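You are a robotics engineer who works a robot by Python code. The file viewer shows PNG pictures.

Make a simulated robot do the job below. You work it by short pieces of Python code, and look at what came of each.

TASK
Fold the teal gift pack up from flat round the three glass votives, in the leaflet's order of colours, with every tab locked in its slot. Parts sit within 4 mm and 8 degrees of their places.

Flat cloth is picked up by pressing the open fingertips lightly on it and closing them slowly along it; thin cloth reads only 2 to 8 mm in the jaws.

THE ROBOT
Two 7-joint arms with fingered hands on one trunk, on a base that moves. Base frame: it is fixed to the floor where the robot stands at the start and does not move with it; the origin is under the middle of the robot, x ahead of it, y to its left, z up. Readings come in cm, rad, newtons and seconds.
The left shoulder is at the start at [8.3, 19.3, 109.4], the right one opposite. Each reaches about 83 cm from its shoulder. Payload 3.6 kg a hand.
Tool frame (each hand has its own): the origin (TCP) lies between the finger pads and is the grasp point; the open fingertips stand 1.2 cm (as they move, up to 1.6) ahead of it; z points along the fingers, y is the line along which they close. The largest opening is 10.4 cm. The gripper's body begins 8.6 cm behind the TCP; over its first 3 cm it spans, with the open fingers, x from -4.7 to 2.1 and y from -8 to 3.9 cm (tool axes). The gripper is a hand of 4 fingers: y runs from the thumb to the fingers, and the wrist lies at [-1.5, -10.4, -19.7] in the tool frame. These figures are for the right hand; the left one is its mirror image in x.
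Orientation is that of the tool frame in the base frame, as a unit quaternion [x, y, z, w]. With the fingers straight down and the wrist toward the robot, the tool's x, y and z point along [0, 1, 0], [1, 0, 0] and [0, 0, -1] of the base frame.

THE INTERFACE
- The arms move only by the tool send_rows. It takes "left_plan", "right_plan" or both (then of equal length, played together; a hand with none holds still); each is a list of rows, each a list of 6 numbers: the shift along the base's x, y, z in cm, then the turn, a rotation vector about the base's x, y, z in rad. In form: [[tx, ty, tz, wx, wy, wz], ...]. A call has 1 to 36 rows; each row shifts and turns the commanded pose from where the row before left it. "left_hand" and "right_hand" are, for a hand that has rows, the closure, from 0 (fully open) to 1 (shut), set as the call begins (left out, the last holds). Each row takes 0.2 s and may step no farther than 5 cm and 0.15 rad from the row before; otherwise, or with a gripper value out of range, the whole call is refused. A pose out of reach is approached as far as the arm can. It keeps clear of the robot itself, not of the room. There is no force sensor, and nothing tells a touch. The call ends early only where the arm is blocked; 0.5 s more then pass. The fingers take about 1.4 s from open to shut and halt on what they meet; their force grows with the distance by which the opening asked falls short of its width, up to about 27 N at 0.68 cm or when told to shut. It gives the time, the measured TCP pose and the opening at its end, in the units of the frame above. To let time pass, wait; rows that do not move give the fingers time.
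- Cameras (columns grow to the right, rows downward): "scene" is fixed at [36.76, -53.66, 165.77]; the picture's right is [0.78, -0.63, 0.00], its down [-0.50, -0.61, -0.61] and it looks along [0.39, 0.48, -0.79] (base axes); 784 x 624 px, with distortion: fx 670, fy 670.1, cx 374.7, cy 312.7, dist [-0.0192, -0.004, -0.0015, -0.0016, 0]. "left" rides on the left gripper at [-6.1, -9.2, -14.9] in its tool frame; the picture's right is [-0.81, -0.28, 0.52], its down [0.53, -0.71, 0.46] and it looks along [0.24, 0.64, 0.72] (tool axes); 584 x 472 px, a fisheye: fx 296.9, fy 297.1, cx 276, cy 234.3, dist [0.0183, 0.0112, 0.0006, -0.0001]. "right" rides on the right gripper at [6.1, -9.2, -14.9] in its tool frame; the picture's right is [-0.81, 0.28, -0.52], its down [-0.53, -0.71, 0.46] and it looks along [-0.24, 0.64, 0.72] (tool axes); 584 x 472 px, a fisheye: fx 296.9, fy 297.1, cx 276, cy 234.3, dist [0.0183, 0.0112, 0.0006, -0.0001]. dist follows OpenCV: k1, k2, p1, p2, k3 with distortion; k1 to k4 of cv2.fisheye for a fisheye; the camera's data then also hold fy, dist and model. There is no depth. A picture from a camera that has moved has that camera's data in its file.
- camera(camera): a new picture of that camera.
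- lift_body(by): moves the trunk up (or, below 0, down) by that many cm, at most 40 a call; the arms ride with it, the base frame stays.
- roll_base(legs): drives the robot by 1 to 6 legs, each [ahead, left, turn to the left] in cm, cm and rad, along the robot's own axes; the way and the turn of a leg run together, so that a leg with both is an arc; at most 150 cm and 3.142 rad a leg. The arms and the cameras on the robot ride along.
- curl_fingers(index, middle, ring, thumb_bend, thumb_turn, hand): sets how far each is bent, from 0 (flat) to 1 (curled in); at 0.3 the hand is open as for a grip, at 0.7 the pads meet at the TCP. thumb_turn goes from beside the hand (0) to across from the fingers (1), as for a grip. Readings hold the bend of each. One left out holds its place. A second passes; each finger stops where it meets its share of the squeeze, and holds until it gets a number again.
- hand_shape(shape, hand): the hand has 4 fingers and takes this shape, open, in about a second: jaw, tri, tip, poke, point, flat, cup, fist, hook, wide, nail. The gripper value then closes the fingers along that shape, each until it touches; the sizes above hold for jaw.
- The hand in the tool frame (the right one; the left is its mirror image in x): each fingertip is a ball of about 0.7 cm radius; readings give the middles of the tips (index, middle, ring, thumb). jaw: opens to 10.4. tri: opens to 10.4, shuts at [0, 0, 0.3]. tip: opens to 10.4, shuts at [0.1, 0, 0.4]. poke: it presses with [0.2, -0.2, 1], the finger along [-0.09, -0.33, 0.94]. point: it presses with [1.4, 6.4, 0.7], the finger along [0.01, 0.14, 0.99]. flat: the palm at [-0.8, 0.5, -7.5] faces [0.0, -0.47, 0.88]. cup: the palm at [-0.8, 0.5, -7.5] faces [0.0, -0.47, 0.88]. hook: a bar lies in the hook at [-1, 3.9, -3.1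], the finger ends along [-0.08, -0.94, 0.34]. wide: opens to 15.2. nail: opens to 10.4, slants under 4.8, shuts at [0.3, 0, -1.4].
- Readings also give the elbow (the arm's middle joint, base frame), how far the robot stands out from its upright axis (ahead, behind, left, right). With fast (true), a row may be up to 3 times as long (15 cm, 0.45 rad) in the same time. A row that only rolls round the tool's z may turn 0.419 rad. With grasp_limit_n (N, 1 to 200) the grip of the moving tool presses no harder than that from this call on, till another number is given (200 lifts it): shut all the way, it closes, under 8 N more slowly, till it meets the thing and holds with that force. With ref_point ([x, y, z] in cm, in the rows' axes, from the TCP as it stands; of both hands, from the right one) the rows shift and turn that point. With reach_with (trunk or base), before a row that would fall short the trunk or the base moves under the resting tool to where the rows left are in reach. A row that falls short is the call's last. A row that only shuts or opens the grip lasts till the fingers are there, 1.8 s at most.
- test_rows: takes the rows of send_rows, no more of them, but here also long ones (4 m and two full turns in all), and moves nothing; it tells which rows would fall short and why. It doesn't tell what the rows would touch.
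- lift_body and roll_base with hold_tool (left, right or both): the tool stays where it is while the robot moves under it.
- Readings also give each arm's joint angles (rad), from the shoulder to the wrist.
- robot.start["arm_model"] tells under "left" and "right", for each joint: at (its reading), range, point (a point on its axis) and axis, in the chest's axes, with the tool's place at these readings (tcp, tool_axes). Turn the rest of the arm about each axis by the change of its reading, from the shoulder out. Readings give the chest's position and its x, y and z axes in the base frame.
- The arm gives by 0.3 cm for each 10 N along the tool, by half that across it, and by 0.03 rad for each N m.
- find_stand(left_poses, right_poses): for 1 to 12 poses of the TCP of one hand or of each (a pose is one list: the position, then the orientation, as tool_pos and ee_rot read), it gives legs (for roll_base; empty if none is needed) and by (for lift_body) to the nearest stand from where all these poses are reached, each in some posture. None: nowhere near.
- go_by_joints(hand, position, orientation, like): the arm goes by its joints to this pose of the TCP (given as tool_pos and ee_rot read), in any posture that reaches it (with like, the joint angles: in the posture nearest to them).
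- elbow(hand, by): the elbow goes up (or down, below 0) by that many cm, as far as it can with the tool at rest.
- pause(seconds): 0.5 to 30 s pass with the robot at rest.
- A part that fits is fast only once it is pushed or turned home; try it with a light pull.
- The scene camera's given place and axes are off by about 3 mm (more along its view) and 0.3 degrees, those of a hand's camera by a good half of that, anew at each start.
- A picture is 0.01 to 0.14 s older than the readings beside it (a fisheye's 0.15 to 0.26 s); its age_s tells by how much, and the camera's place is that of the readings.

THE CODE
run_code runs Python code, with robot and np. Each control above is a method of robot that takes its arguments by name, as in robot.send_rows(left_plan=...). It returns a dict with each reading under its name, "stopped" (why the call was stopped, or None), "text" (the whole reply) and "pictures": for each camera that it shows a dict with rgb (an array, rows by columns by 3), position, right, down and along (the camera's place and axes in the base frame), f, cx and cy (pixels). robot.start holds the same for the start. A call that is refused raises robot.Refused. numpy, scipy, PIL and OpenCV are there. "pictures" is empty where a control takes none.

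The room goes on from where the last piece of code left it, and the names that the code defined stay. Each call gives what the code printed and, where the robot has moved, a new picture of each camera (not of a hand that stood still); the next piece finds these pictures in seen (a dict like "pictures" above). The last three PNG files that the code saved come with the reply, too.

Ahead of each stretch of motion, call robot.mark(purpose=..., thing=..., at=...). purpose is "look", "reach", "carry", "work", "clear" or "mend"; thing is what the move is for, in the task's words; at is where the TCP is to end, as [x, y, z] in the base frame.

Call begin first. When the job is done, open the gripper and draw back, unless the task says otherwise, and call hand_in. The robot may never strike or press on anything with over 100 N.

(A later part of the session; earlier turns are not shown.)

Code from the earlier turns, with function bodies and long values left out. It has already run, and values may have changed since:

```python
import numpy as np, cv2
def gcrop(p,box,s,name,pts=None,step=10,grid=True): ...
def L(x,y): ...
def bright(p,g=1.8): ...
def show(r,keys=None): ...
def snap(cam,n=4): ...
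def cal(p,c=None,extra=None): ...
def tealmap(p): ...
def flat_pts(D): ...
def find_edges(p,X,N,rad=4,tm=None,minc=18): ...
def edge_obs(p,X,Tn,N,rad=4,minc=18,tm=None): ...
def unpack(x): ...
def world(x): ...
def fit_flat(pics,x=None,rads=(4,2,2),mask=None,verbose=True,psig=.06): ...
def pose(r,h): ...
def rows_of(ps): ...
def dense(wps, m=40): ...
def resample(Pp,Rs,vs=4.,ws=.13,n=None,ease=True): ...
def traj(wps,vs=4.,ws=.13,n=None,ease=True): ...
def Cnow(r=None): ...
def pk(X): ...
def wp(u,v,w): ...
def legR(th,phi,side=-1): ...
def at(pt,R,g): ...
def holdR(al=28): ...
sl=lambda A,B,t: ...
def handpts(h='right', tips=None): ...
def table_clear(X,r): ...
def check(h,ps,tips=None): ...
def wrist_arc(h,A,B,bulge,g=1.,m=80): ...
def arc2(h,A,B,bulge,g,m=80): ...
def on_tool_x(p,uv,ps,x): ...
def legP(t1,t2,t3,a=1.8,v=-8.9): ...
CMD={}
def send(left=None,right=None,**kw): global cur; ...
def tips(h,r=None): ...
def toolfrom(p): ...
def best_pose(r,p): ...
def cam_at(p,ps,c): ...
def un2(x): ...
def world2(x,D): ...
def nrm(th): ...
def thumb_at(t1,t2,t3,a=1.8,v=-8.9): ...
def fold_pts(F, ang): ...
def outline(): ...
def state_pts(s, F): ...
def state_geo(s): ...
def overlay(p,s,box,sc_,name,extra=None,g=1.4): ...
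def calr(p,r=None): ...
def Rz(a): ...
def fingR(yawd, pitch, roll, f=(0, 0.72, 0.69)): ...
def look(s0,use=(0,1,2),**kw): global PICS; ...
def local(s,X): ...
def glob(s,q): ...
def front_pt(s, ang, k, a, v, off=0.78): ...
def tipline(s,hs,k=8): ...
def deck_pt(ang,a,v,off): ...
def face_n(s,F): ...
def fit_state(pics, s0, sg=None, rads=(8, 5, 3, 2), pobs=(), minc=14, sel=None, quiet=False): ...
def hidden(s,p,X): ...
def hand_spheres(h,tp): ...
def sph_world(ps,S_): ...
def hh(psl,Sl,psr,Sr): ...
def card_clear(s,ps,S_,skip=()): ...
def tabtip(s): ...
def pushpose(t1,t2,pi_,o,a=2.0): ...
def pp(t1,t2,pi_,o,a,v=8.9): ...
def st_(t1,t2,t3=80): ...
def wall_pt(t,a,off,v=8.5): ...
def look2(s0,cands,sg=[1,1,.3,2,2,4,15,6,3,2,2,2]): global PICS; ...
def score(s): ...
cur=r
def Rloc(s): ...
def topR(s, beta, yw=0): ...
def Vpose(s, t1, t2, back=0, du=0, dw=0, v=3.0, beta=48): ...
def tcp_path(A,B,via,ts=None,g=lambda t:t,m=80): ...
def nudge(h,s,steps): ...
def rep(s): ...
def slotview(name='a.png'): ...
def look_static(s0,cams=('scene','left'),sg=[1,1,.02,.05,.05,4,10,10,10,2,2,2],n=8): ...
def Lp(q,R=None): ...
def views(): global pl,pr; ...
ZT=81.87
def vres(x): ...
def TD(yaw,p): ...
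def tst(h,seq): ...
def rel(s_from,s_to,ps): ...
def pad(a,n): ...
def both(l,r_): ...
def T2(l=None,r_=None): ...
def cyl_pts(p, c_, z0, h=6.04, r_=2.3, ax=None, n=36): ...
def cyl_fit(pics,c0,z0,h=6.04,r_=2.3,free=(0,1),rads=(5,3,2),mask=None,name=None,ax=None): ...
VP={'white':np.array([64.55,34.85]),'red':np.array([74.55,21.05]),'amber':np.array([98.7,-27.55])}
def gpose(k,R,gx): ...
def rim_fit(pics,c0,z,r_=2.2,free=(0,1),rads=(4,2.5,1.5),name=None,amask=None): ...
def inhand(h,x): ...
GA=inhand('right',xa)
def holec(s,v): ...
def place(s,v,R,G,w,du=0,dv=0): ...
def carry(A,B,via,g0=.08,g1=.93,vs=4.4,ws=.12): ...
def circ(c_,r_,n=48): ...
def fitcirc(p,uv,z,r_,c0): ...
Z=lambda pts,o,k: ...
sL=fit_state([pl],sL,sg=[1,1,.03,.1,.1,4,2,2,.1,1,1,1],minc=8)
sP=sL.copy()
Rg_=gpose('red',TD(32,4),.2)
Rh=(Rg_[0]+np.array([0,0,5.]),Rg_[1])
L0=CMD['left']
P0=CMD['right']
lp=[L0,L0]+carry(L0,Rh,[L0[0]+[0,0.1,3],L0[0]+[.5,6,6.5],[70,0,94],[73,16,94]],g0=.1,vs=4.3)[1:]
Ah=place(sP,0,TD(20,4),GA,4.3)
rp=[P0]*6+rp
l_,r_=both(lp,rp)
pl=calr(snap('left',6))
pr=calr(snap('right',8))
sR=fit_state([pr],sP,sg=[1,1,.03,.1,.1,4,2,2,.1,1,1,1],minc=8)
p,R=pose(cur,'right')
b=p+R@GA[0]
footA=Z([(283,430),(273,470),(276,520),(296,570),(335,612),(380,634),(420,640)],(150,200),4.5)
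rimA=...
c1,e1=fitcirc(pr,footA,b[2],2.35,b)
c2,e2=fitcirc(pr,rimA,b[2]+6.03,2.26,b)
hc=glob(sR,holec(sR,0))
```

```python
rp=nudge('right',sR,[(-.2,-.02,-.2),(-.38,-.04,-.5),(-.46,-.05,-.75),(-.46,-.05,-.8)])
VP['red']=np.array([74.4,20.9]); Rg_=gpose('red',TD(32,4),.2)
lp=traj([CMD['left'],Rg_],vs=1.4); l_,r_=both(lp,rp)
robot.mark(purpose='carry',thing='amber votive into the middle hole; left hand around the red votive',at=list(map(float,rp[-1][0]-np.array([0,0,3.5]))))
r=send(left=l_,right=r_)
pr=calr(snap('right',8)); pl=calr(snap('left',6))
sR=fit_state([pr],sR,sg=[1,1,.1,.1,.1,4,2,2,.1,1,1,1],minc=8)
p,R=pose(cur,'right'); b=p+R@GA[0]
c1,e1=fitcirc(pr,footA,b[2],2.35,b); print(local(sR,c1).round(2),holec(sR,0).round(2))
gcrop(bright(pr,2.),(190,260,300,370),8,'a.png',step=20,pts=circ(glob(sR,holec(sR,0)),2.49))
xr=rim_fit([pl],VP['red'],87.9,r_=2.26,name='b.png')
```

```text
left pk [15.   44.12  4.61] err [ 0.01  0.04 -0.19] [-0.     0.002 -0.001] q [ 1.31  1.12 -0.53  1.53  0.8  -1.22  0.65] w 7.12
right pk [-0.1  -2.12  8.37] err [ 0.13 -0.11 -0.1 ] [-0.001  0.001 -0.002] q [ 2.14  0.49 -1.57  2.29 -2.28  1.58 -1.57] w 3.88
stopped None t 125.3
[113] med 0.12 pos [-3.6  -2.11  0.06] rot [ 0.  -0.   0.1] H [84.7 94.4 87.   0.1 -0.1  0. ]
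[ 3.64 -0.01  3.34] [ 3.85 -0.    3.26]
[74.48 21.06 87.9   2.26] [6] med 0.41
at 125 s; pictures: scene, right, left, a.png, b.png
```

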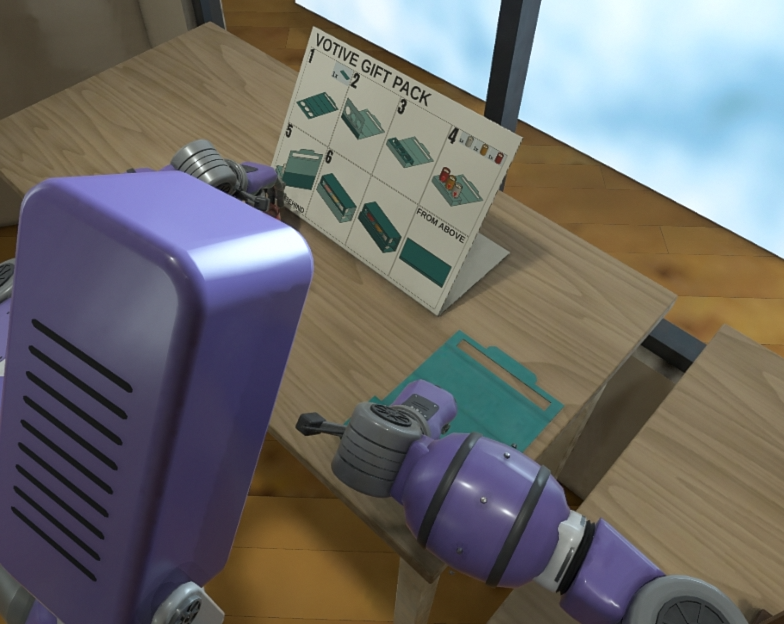

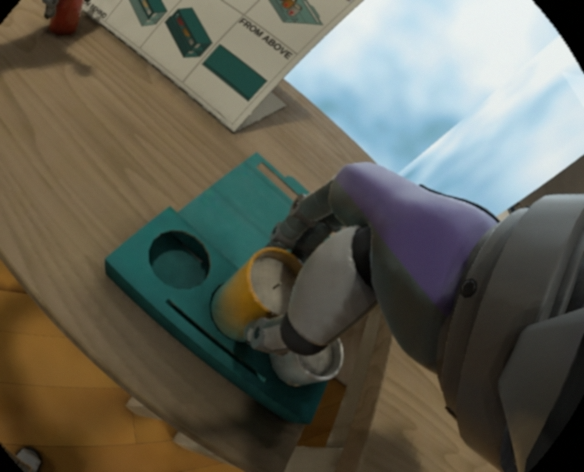

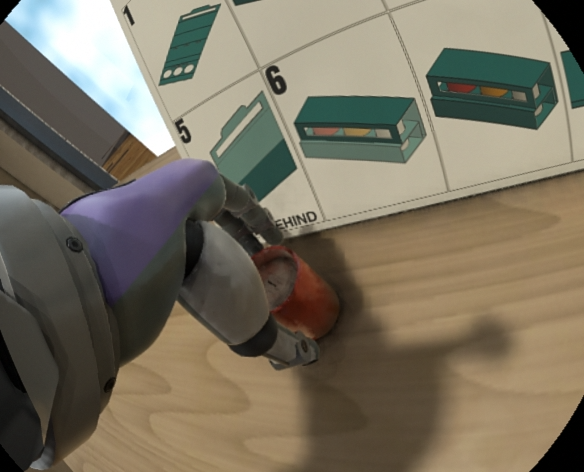

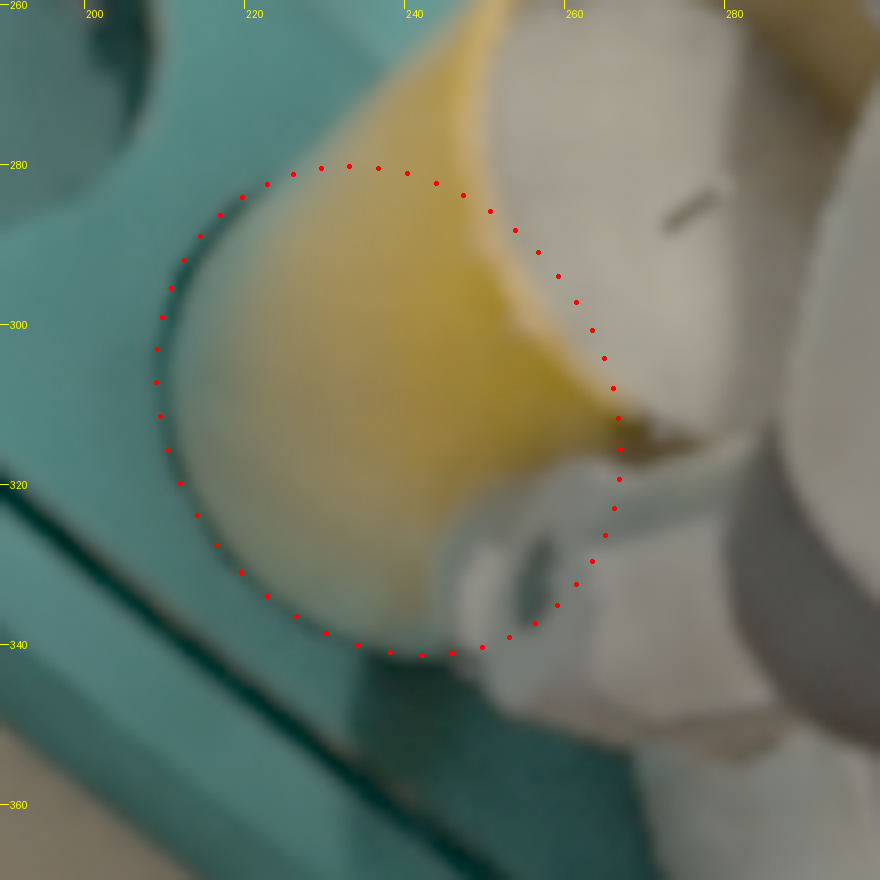

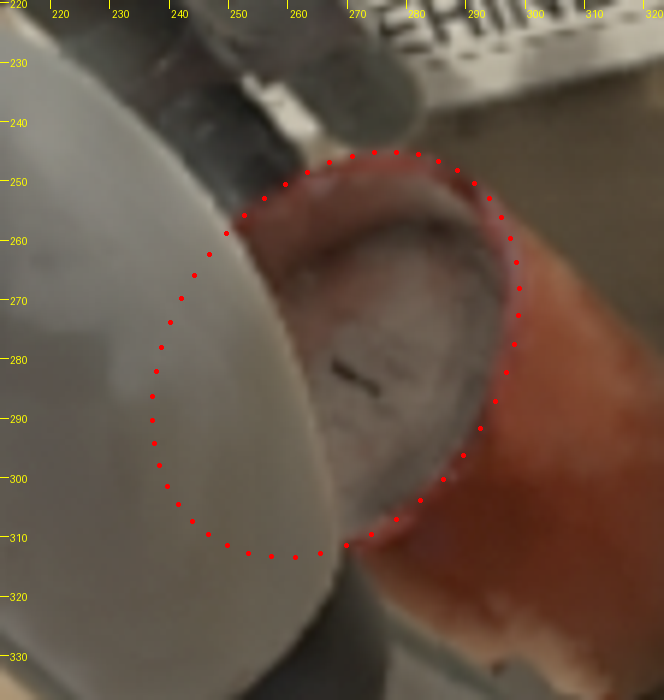

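```python
rp=nudge('right',sR,[(.13,0,0),(.14,0,-.3),(.14,0,-.7),(.14,0,-.8)])
r=send(left=[CMD['left']]*len(rp),right=rp,left_hand=0.66,grasp_limit_n=15)
pr=calr(snap('right',8)); pl=calr(snap('left',6))
sR=fit_state([pr],sR,sg=[1,1,.1,.1,.1,4,2,2,.1,1,1,1],minc=8)
p,R=pose(cur,'right'); b=p+R@GA[0]; print(local(sR,b).round(2))
gcrop(bright(pr,2.),(190,240,320,370),7,'a.png',step=20)
gcrop(bright(pl,2.),(230,225,360,355),7,'b.png',step=20); print(r['left_fingertips'])
```

```text
left pk [14.97 44.06  4.63] err [-0.02 -0.02 -0.17] [-0.     0.002 -0.001] q [ 1.31  1.12 -0.53  1.53  0.8  -1.22  0.65] w 4.03
right pk [ 0.12 -1.98  7.73] err [0.21 0.03 0.06] [ 0.     0.002 -0.004] q [ 2.13  0.49 -1.58  2.28 -2.31  1.57 -1.57] w 3.86
stopped None t 126.6
[111] med 0.13 pos [-3.63 -1.99  0.04] rot [ 0.1 -0.   0.1] H [85.1 94.1 87.   0.1 -0.2  0.1]
[3.86 0.   2.72]
[[-0.72, 2.68, 0.38], [1.17, 2.74, 0.39], [2.67, 2.21, 0.03], [-0.02, -2.89, 0.29]]
at 127 s; pictures: scene, right, left, a.png, b.png
```

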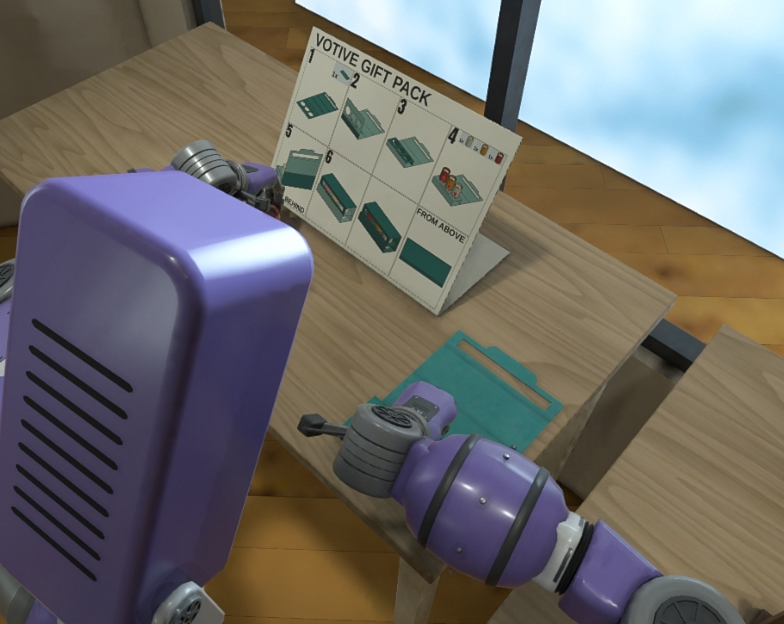

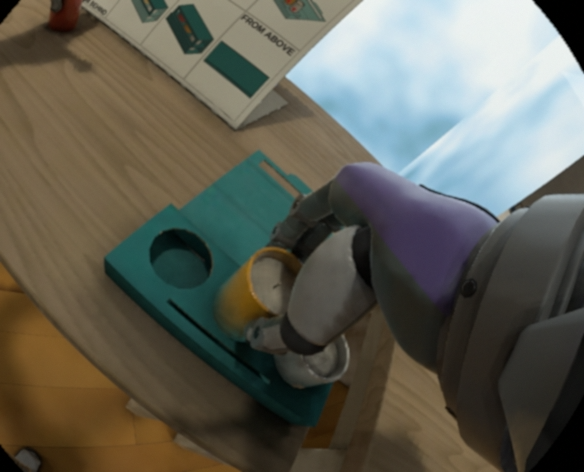

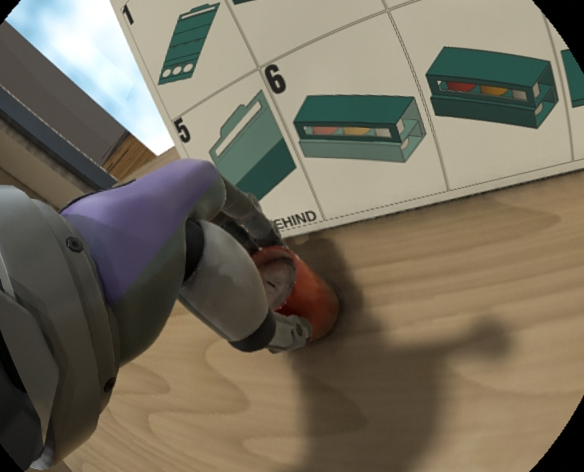

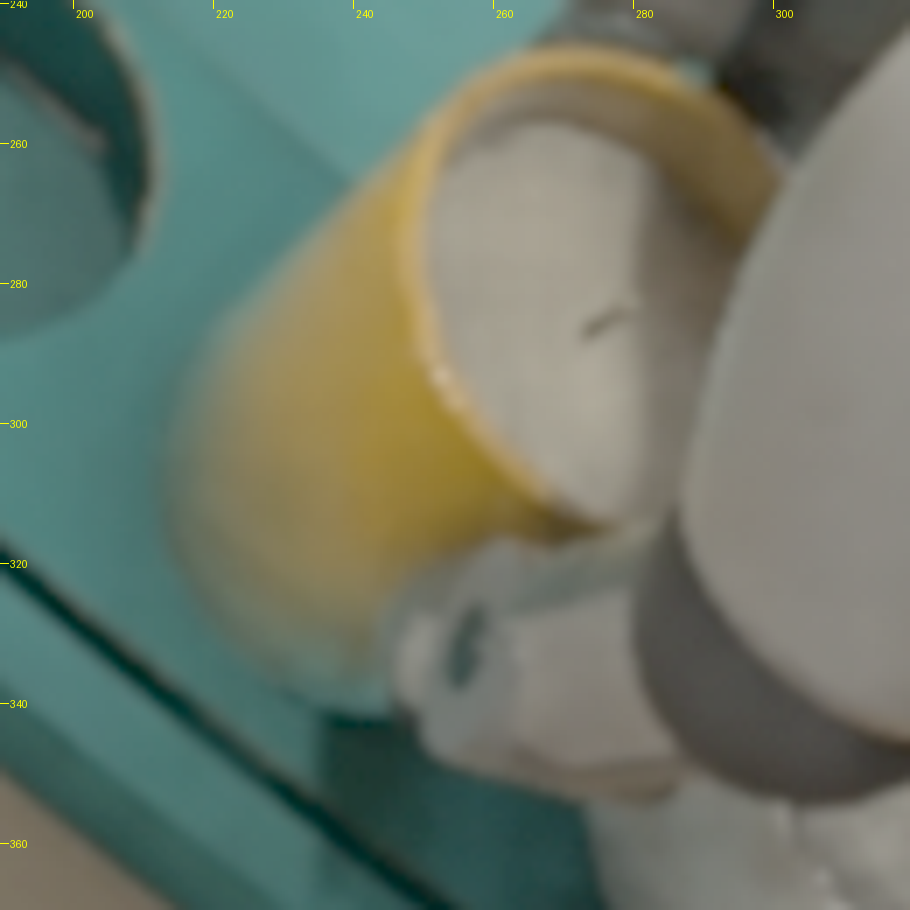

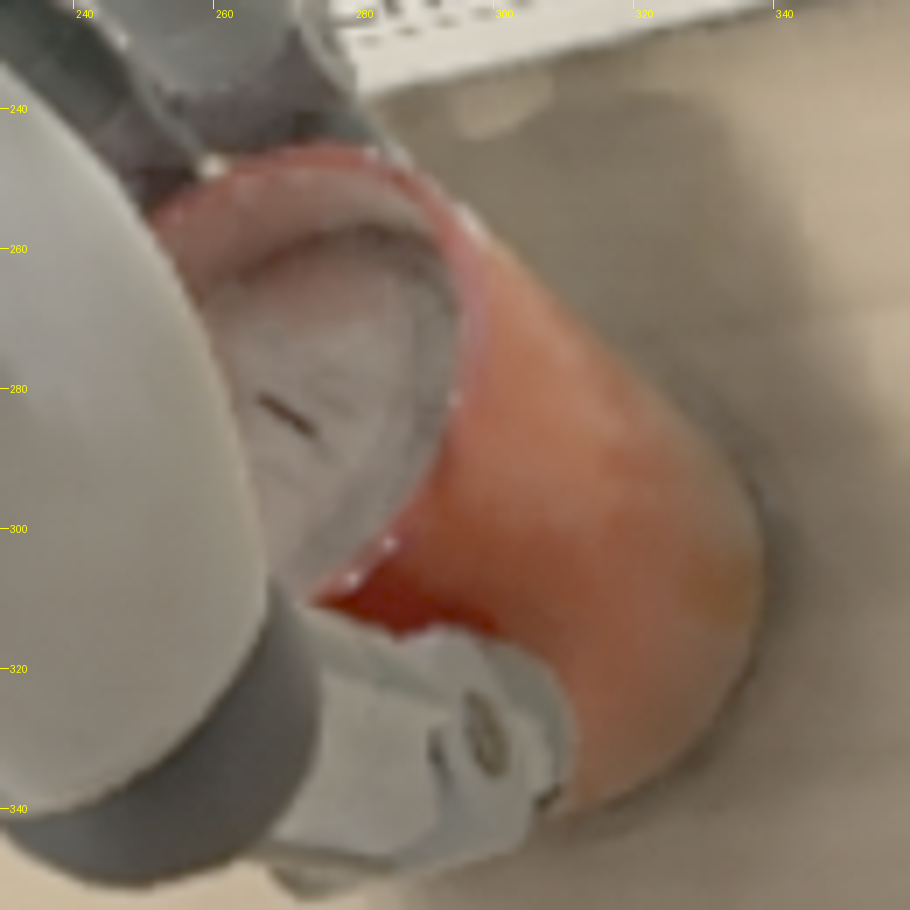

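```python
footR=Z([(745,480),(762,530),(762,590),(745,660),(705,735),(650,785),(590,812)],(230,225),7)
c1,e1=fitcirc(pl,footR,ZT,2.35,np.r_[VP['red'],0]); print(c1,e1); GR=inhand('left',c1); print(GR)
rp=nudge('right',sR,[(0,0,-.7),(0,0,-1.5),(0,0,-2.2),(0,0,-2.6),(0,0,-2.72)])
r=send(right=rp)
sP=np.array([-3.65,-2.0,0,0,0,0,85.8,93.8,86,0,0,0.])
L0=CMD['left']; P0=CMD['right']
Rh=place(sP,6.02,TD(-5,4),GR,4.2)
lp=carry(L0,Rh,[L0[0]+[-1.5,-.5,2.5],L0[0]+[-5,-8,5.5],[66,-8,92]],vs=3.6)
Pn=(glob(sP,(21,-5,9)),TD(15,0))
rp=[P0]+carry(P0,Pn,[P0[0]+[0,0,2.5],P0[0]+[4,-.5,5]],vs=3.2)
l_,r_=both([L0]*3+lp,rp); print(len(l_)); T2(l_+[place(sP,6.02,TD(-5,4),GR,0)],r_+[r_[-1]])
```

```text
[74.325 21.034 81.87 ] [ 0.05  0.02 -0.03 -0.05  0.    0.02  0.03]
(array([ 0.363, -0.268,  4.803]), array([ 0.001,  0.068, -0.998]))
left pk [14.98 44.08  4.65] err [-0.01 -0.   -0.15] [-0.     0.002 -0.001] q [ 1.31  1.12 -0.53  1.53  0.8  -1.22  0.65] w 3.89
right pk [ 0.01 -2.1   5.01] err [ 0.09 -0.1   0.06] [-0.001  0.001 -0.005] q [ 2.08  0.49 -1.63  2.28 -2.39  1.55 -1.55] w 3.87
stopped None t 128.4
19
every row is in reach
at 128 s; pictures: scene, right
```

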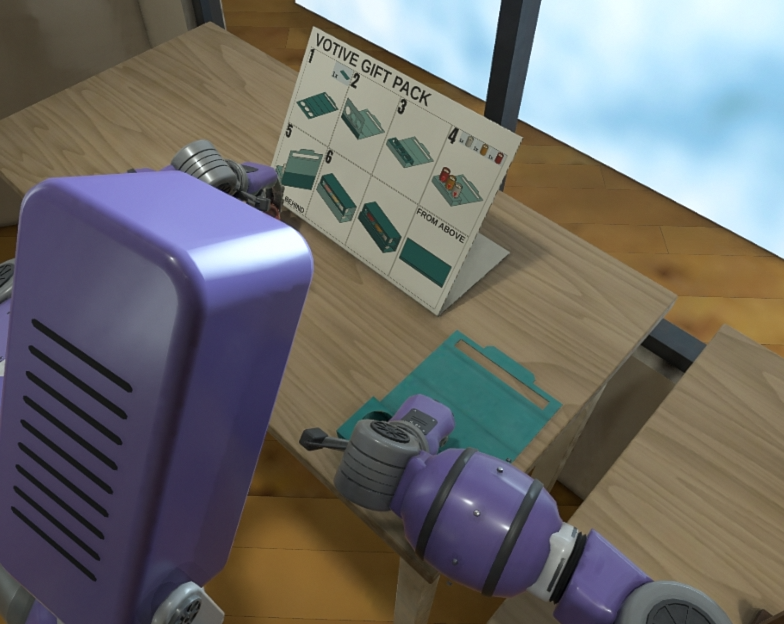

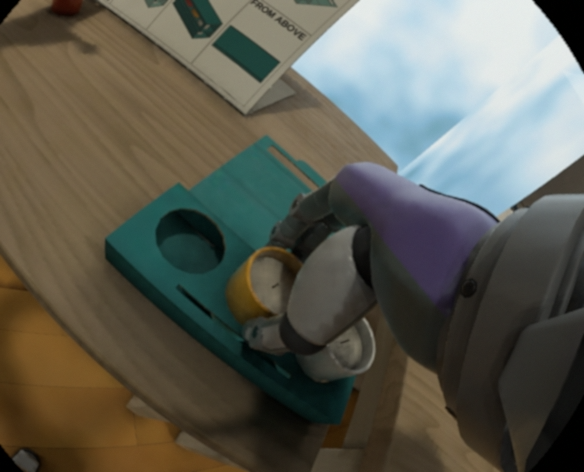

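```python
l_,r_=both([L0]*1+lp,rp); T2(l_,r_)
robot.mark(purpose='carry',thing='red votive to the left hole',at=list(map(float,Rh[0])))
r=send(left=l_,right=r_,right_hand=0.32)
pl=calr(snap('left',8)); ps=calr(snap('scene',6))
sL=fit_state([pl],sP,sg=[1,1,.1,.1,.1,4,2,2,.1,1,1,1],minc=8)
p,R=pose(cur,'left'); b=p+R@GR[0]; print('foot by grip',local(sL,b).round(2),'hole',holec(sL,6.02).round(2))
gcrop(bright(pl,1.7),(240,230,380,370),7,'a.png',step=20,pts=np.r_[circ(glob(sL,holec(sL,6.02)),2.49)])
```

```text
every row is in reach
left pk [0.01 3.79 9.12] err [-0.11  0.11  0.11] [ 0.005  0.003 -0.003] q [ 1.53  0.65 -0.89  2.43  0.7  -1.84  1.06] w 3.82
right pk [17.38 -7.36  9.02] err [ 0.03 -0.36  0.02] [-0.001 -0.004 -0.004] q [ 2.14  0.49 -1.52  1.63 -2.13  1.28 -2.07] w 7.08
stopped None t 133.1
[116] med 0.08 pos [-3.68 -2.1   0.06] rot [ 0.  -0.   0.1] H [84.5 93.7 86.  -0.1 -0.   0.2]
foot by grip [3.82 6.25 4.25] hole [3.84 6.02 3.33]
at 133 s; pictures: scene, right, left, a.png
```

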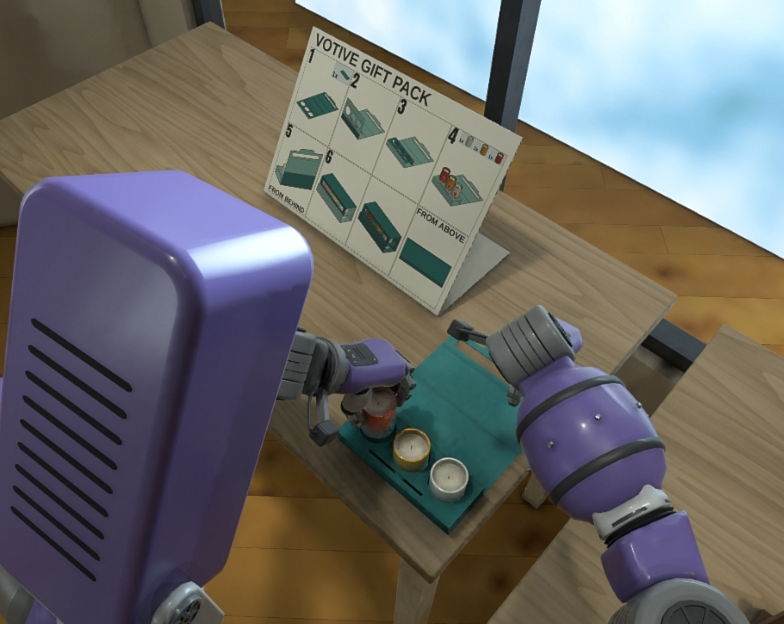

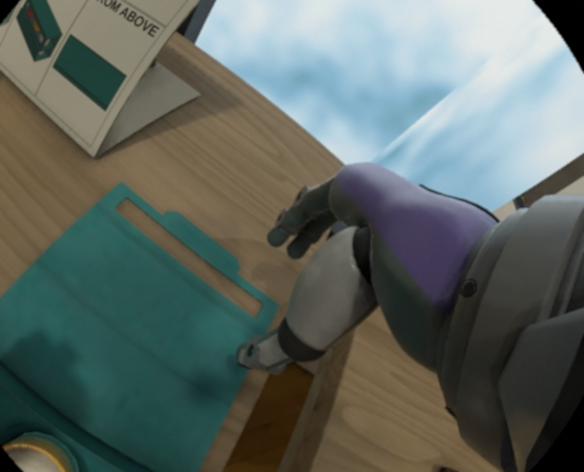

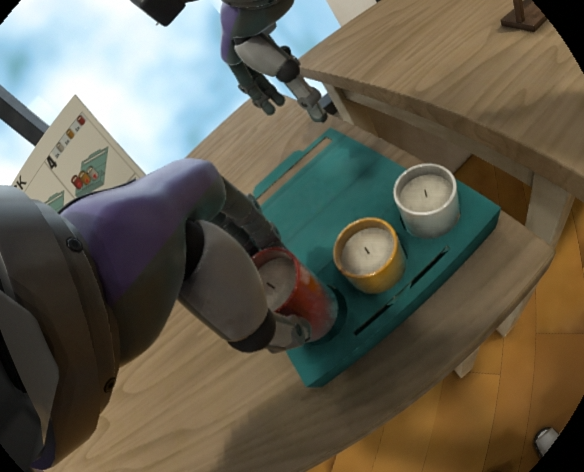

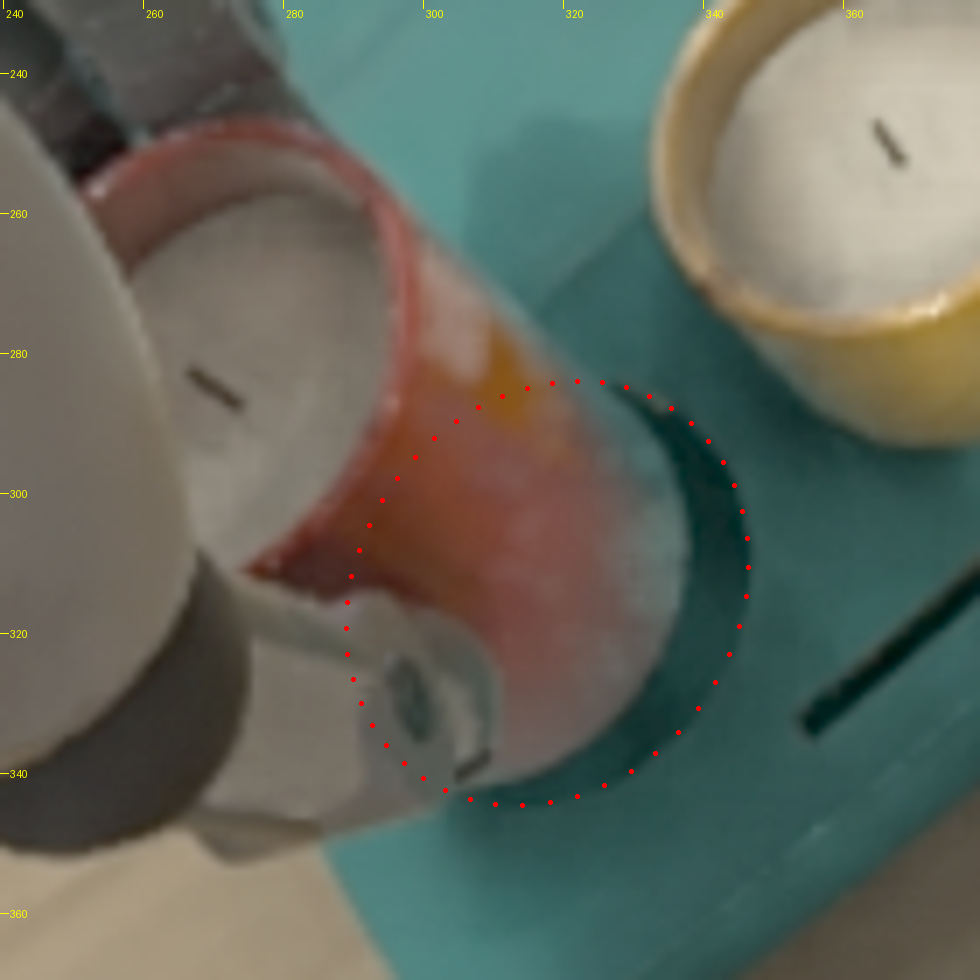

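```python
footR=Z([(640,410),(675,460),(691,530),(685,600),(660,670),(615,725),(560,765),(500,785)],(240,230),7)
c1,e1=fitcirc(pl,footR,b[2],2.35,b); print(local(sL,c1).round(2),e1)
d=holec(sL,6.02)-local(sL,c1); print(d)
lp=nudge('left',sL,[(d[0]*.5,d[1]*.5,-.25),(d[0],d[1],-.55),(d[0],d[1],-.7)])
robot.mark(purpose='carry',thing='red votive into the left hole',at=list(map(float,lp[-1][0]-np.array([0,0,3.5]))))
r=send(left=lp)
pl=calr(snap('left',8))
sL=fit_state([pl],sL,sg=[1,1,.1,.1,.1,4,2,2,.1,1,1,1],minc=8)
p,R=pose(cur,'left'); b=p+R@GR[0]
c1,e1=fitcirc(pl,footR,b[2],2.35,b); print(local(sL,c1).round(2),holec(sL,6.02).round(2))
gcrop(bright(pl,2.),(270,255,370,365),8,'b.png',step=20,pts=np.r_[circ(glob(sL,holec(sL,6.02)),2.49)])
```

```text
[3.81 6.19 4.25] [ 0.04  0.01 -0.03 -0.03  0.01  0.    0.02  0.01]
[ 0.026 -0.171 -0.921]
left pk [0.14 3.46 8.14] err [-0.01 -0.05 -0.17] [ 0.003  0.002 -0.003] q [ 1.52  0.65 -0.91  2.42  0.68 -1.82  1.06] w 3.82
right pk [17.38 -7.37  9.03] err [ 0.03 -0.37  0.03] [-0.001 -0.004 -0.005] q [ 2.14  0.5  -1.52  1.63 -2.13  1.28 -2.07] w 7.08
stopped None t 134.1
[110] med 0.07 pos [-3.66 -2.01 -0.09] rot [ 0.  -0.   0.5] H [84.5 94.6 86.  -0.2  0.1  0.3]
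[3.96 5.77 3.42] [3.84 6.02 3.26]
at 134 s; pictures: scene, left, b.png
```

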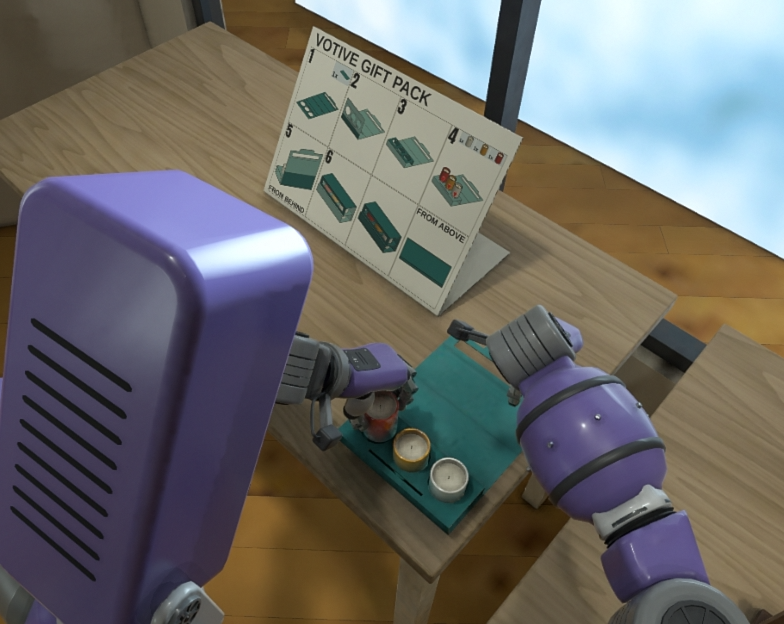

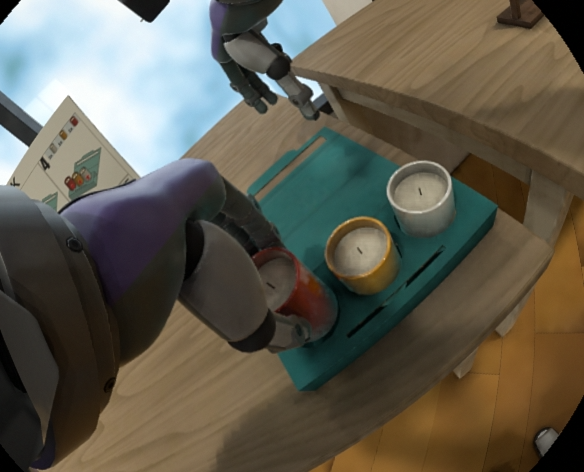

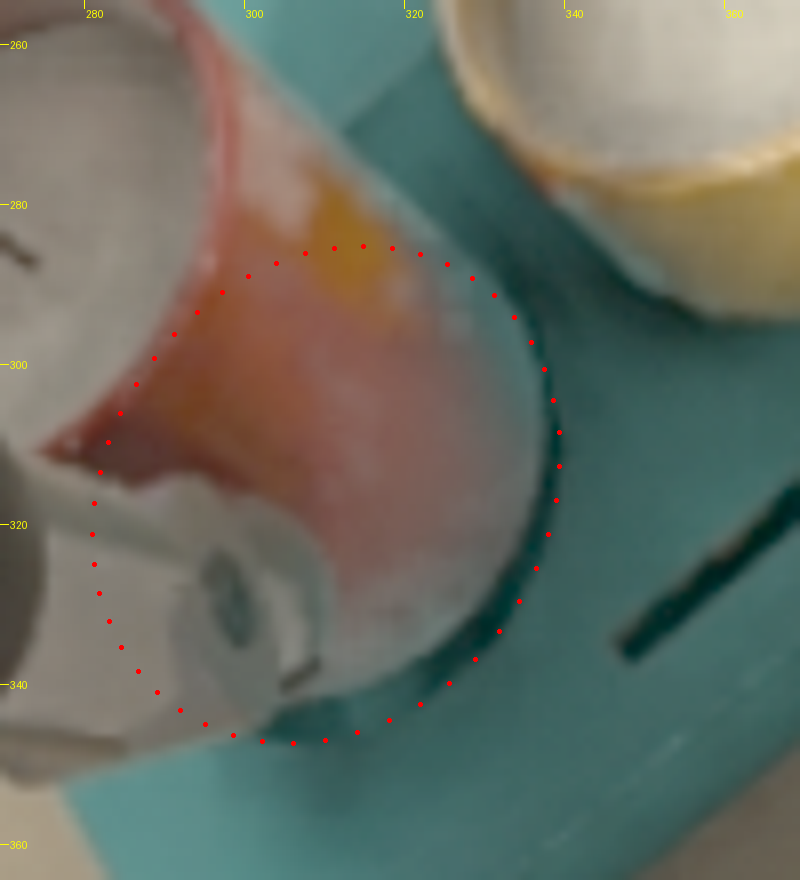

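```python
lp=nudge('left',sL,[(-.08,.17,0),(-.08,.17,-.03)])
r=send(left=lp)
pl=calr(snap('left',8))
sL=fit_state([pl],sL,sg=[1,1,.1,.1,.1,4,2,2,.1,1,1,1],minc=8)
p,R=pose(cur,'left'); b=p+R@GR[0]
c1,e1=fitcirc(pl,footR,b[2],2.35,b); print(local(sL,c1).round(2),holec(sL,6.02).round(2))
gcrop(bright(pl,2.),(270,255,370,365),8,'b.png',step=20,pts=np.r_[circ(glob(sL,holec(sL,6.02)),2.49)])
```

```text
left pk [-0.08  3.48  8.14] err [-0.15 -0.2  -0.14] [ 0.003  0.002 -0.003] q [ 1.51  0.65 -0.91  2.42  0.68 -1.82  1.06] w 3.82
right pk [17.38 -7.37  9.02] err [ 0.03 -0.37  0.02] [-0.001 -0.004 -0.005] q [ 2.14  0.5  -1.52  1.63 -2.13  1.28 -2.07] w 7.08
stopped None t 134.8
[108] med 0.12 pos [-3.62 -2.04  0.03] rot [ 0.  -0.   0.5] H [84.3 94.6 86.  -0.1 -0.1  0.3]
[3.81 5.92 3.3 ] [3.83 6.02 3.27]
at 135 s; pictures: scene, b.png
```

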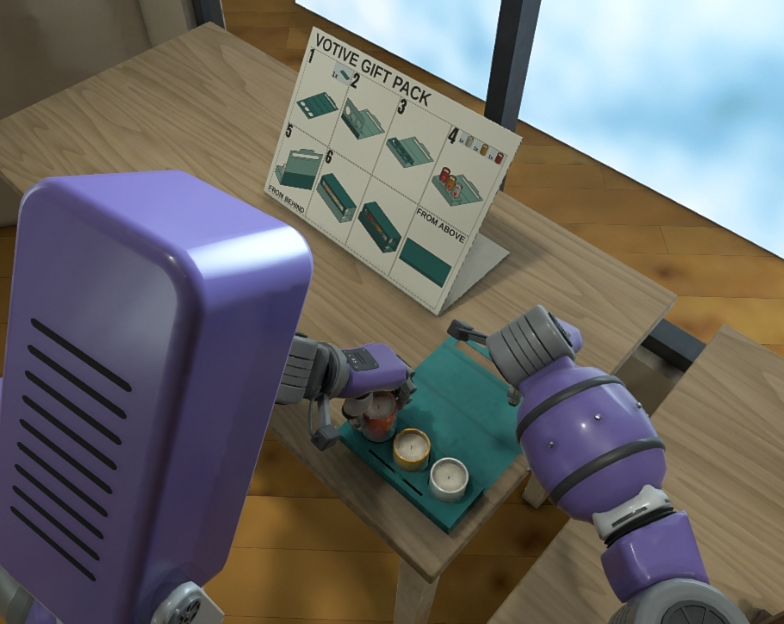

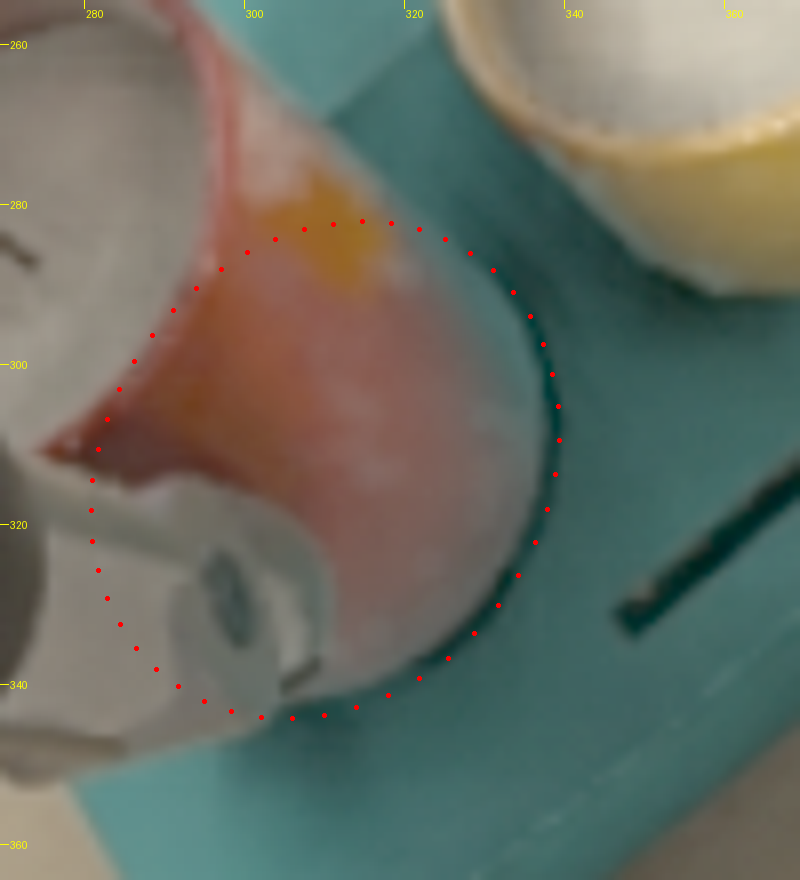

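```python
lp=nudge('left',sL,[(.03,.05,-.1),(.03,.05,-.4),(.03,.05,-.75)])
r=send(left=lp)
ew=(pose(r,'left')[0]-CMD['left'][0])[2]
pl=calr(snap('left',6)); gcrop(bright(pl,2.),(250,235,370,365),7,'a.png',step=20)
sL=fit_state([pl],sL,sg=[1,1,.1,.1,.1,4,2,2,.1,1,1,1],minc=8)
p,R=pose(cur,'left'); b=p+R@GR[0]; print(ew,local(sL,b).round(2))
```

```text
left pk [0.09 3.76 7.54] err [-0.01  0.03  0.01] [ 0.003  0.002 -0.003] q [ 1.49  0.66 -0.92  2.42  0.66 -1.8   1.06] w 3.8
right pk [17.39 -7.37  9.02] err [ 0.04 -0.37  0.02] [-0.001 -0.004 -0.005] q [ 2.14  0.5  -1.52  1.63 -2.13  1.28 -2.07] w 7.08
stopped None t 135.8
[105] med 0.08 pos [-3.66 -1.93 -0.04] rot [ 0.  -0.   0.5] H [84.2 95.  86.  -0.2 -0.1  0.4]
0.010094063652459795 [3.93 6.02 2.77]
at 136 s; pictures: scene, left, a.png
```

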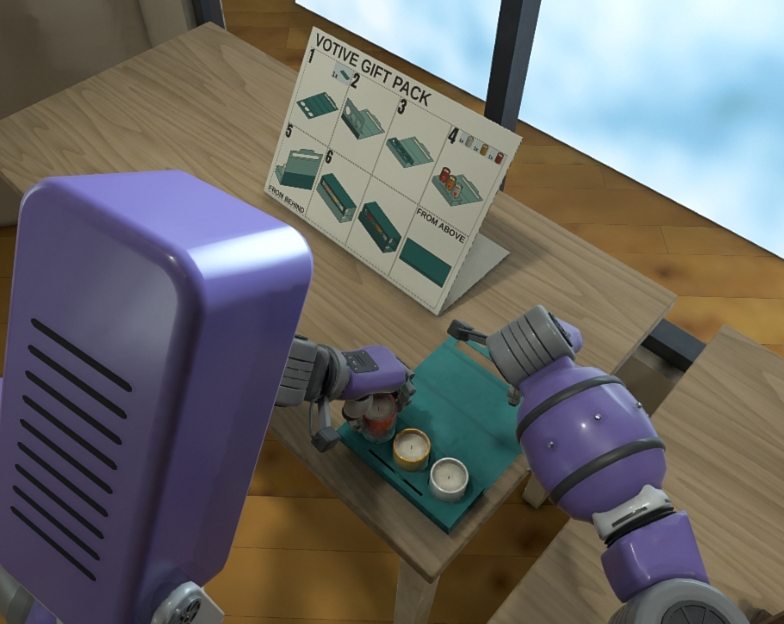

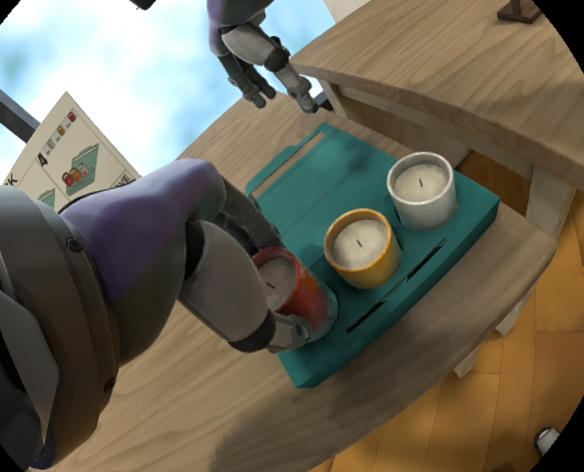

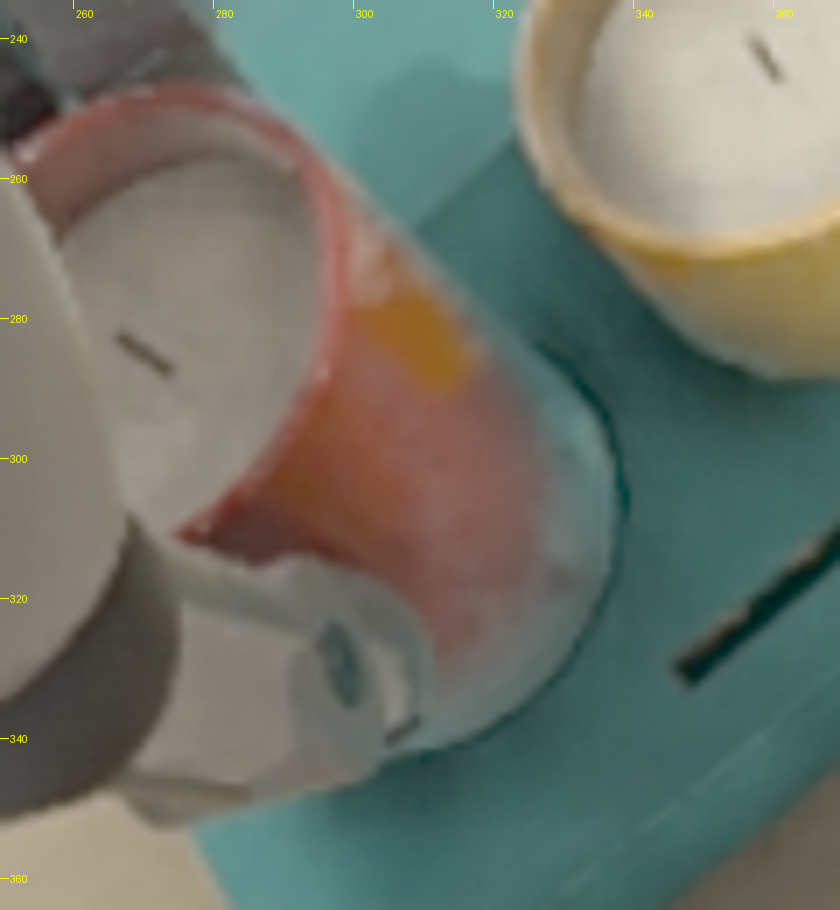

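```python
robot.mark(purpose='carry',thing='red votive down onto the base; right hand gets ready for the flap',at=list(map(float,CMD['left'][0]-np.array([0,0,2.75]))))
cur=robot.hand_shape(shape='nail',hand='right'); print(cur['right_fingertips'],cur['right_bend'],cur['right_gripper_width'])
lp=nudge('left',sL,[(0,0,-.7),(0,0,-1.5),(0,0,-2.2),(0,0,-2.6),(0,0,-2.73)])
r=send(left=lp,right=[CMD['right']]*len(lp),right_hand=0.6)
print(cur['right_fingertips'],cur['right_bend'],cur['right_gripper_width'])
pl=calr(snap('left',10)); pr=calr(snap('right',8)); ps=calr(snap('scene',8))
gcrop(bright(pl,1.6),(170,0,340,130),7,'a.png',step=20,pts=tips('right'))
gcrop(bright(pr,1.6),(220,150,400,370),5,'b.png',step=20,pts=tips('right'))
```

```text
[[-0.03, 5.9, 0.2], [-0.9, -0.4, -4.25], [-2.57, -0.75, -5.56], [0.06, -5.88, 0.2]] [0.3, 0.91, 0.95, 0.35, 0.98] 9.73
left pk [0.11 3.82 4.8 ] err [0.02 0.09 0.  ] [ 0.003  0.002 -0.003] q [ 1.43  0.68 -0.95  2.42  0.58 -1.74  1.05] w 3.81
right pk [17.37 -7.37  9.03] err [ 0.02 -0.37  0.03] [ 0.    -0.003 -0.005] q [ 2.14  0.5  -1.52  1.63 -2.13  1.28 -2.07] w 4.69
stopped None t 138.4
[[0.06, 2.65, -1.16], [-0.88, -0.32, -4.79], [-2.5, -0.67, -5.55], [0.06, -2.62, -1.46]] [0.63, 0.94, 0.96, 0.42, 1.0] 4.69
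at 138 s; pictures: scene, right, left, a.png, b.png
```

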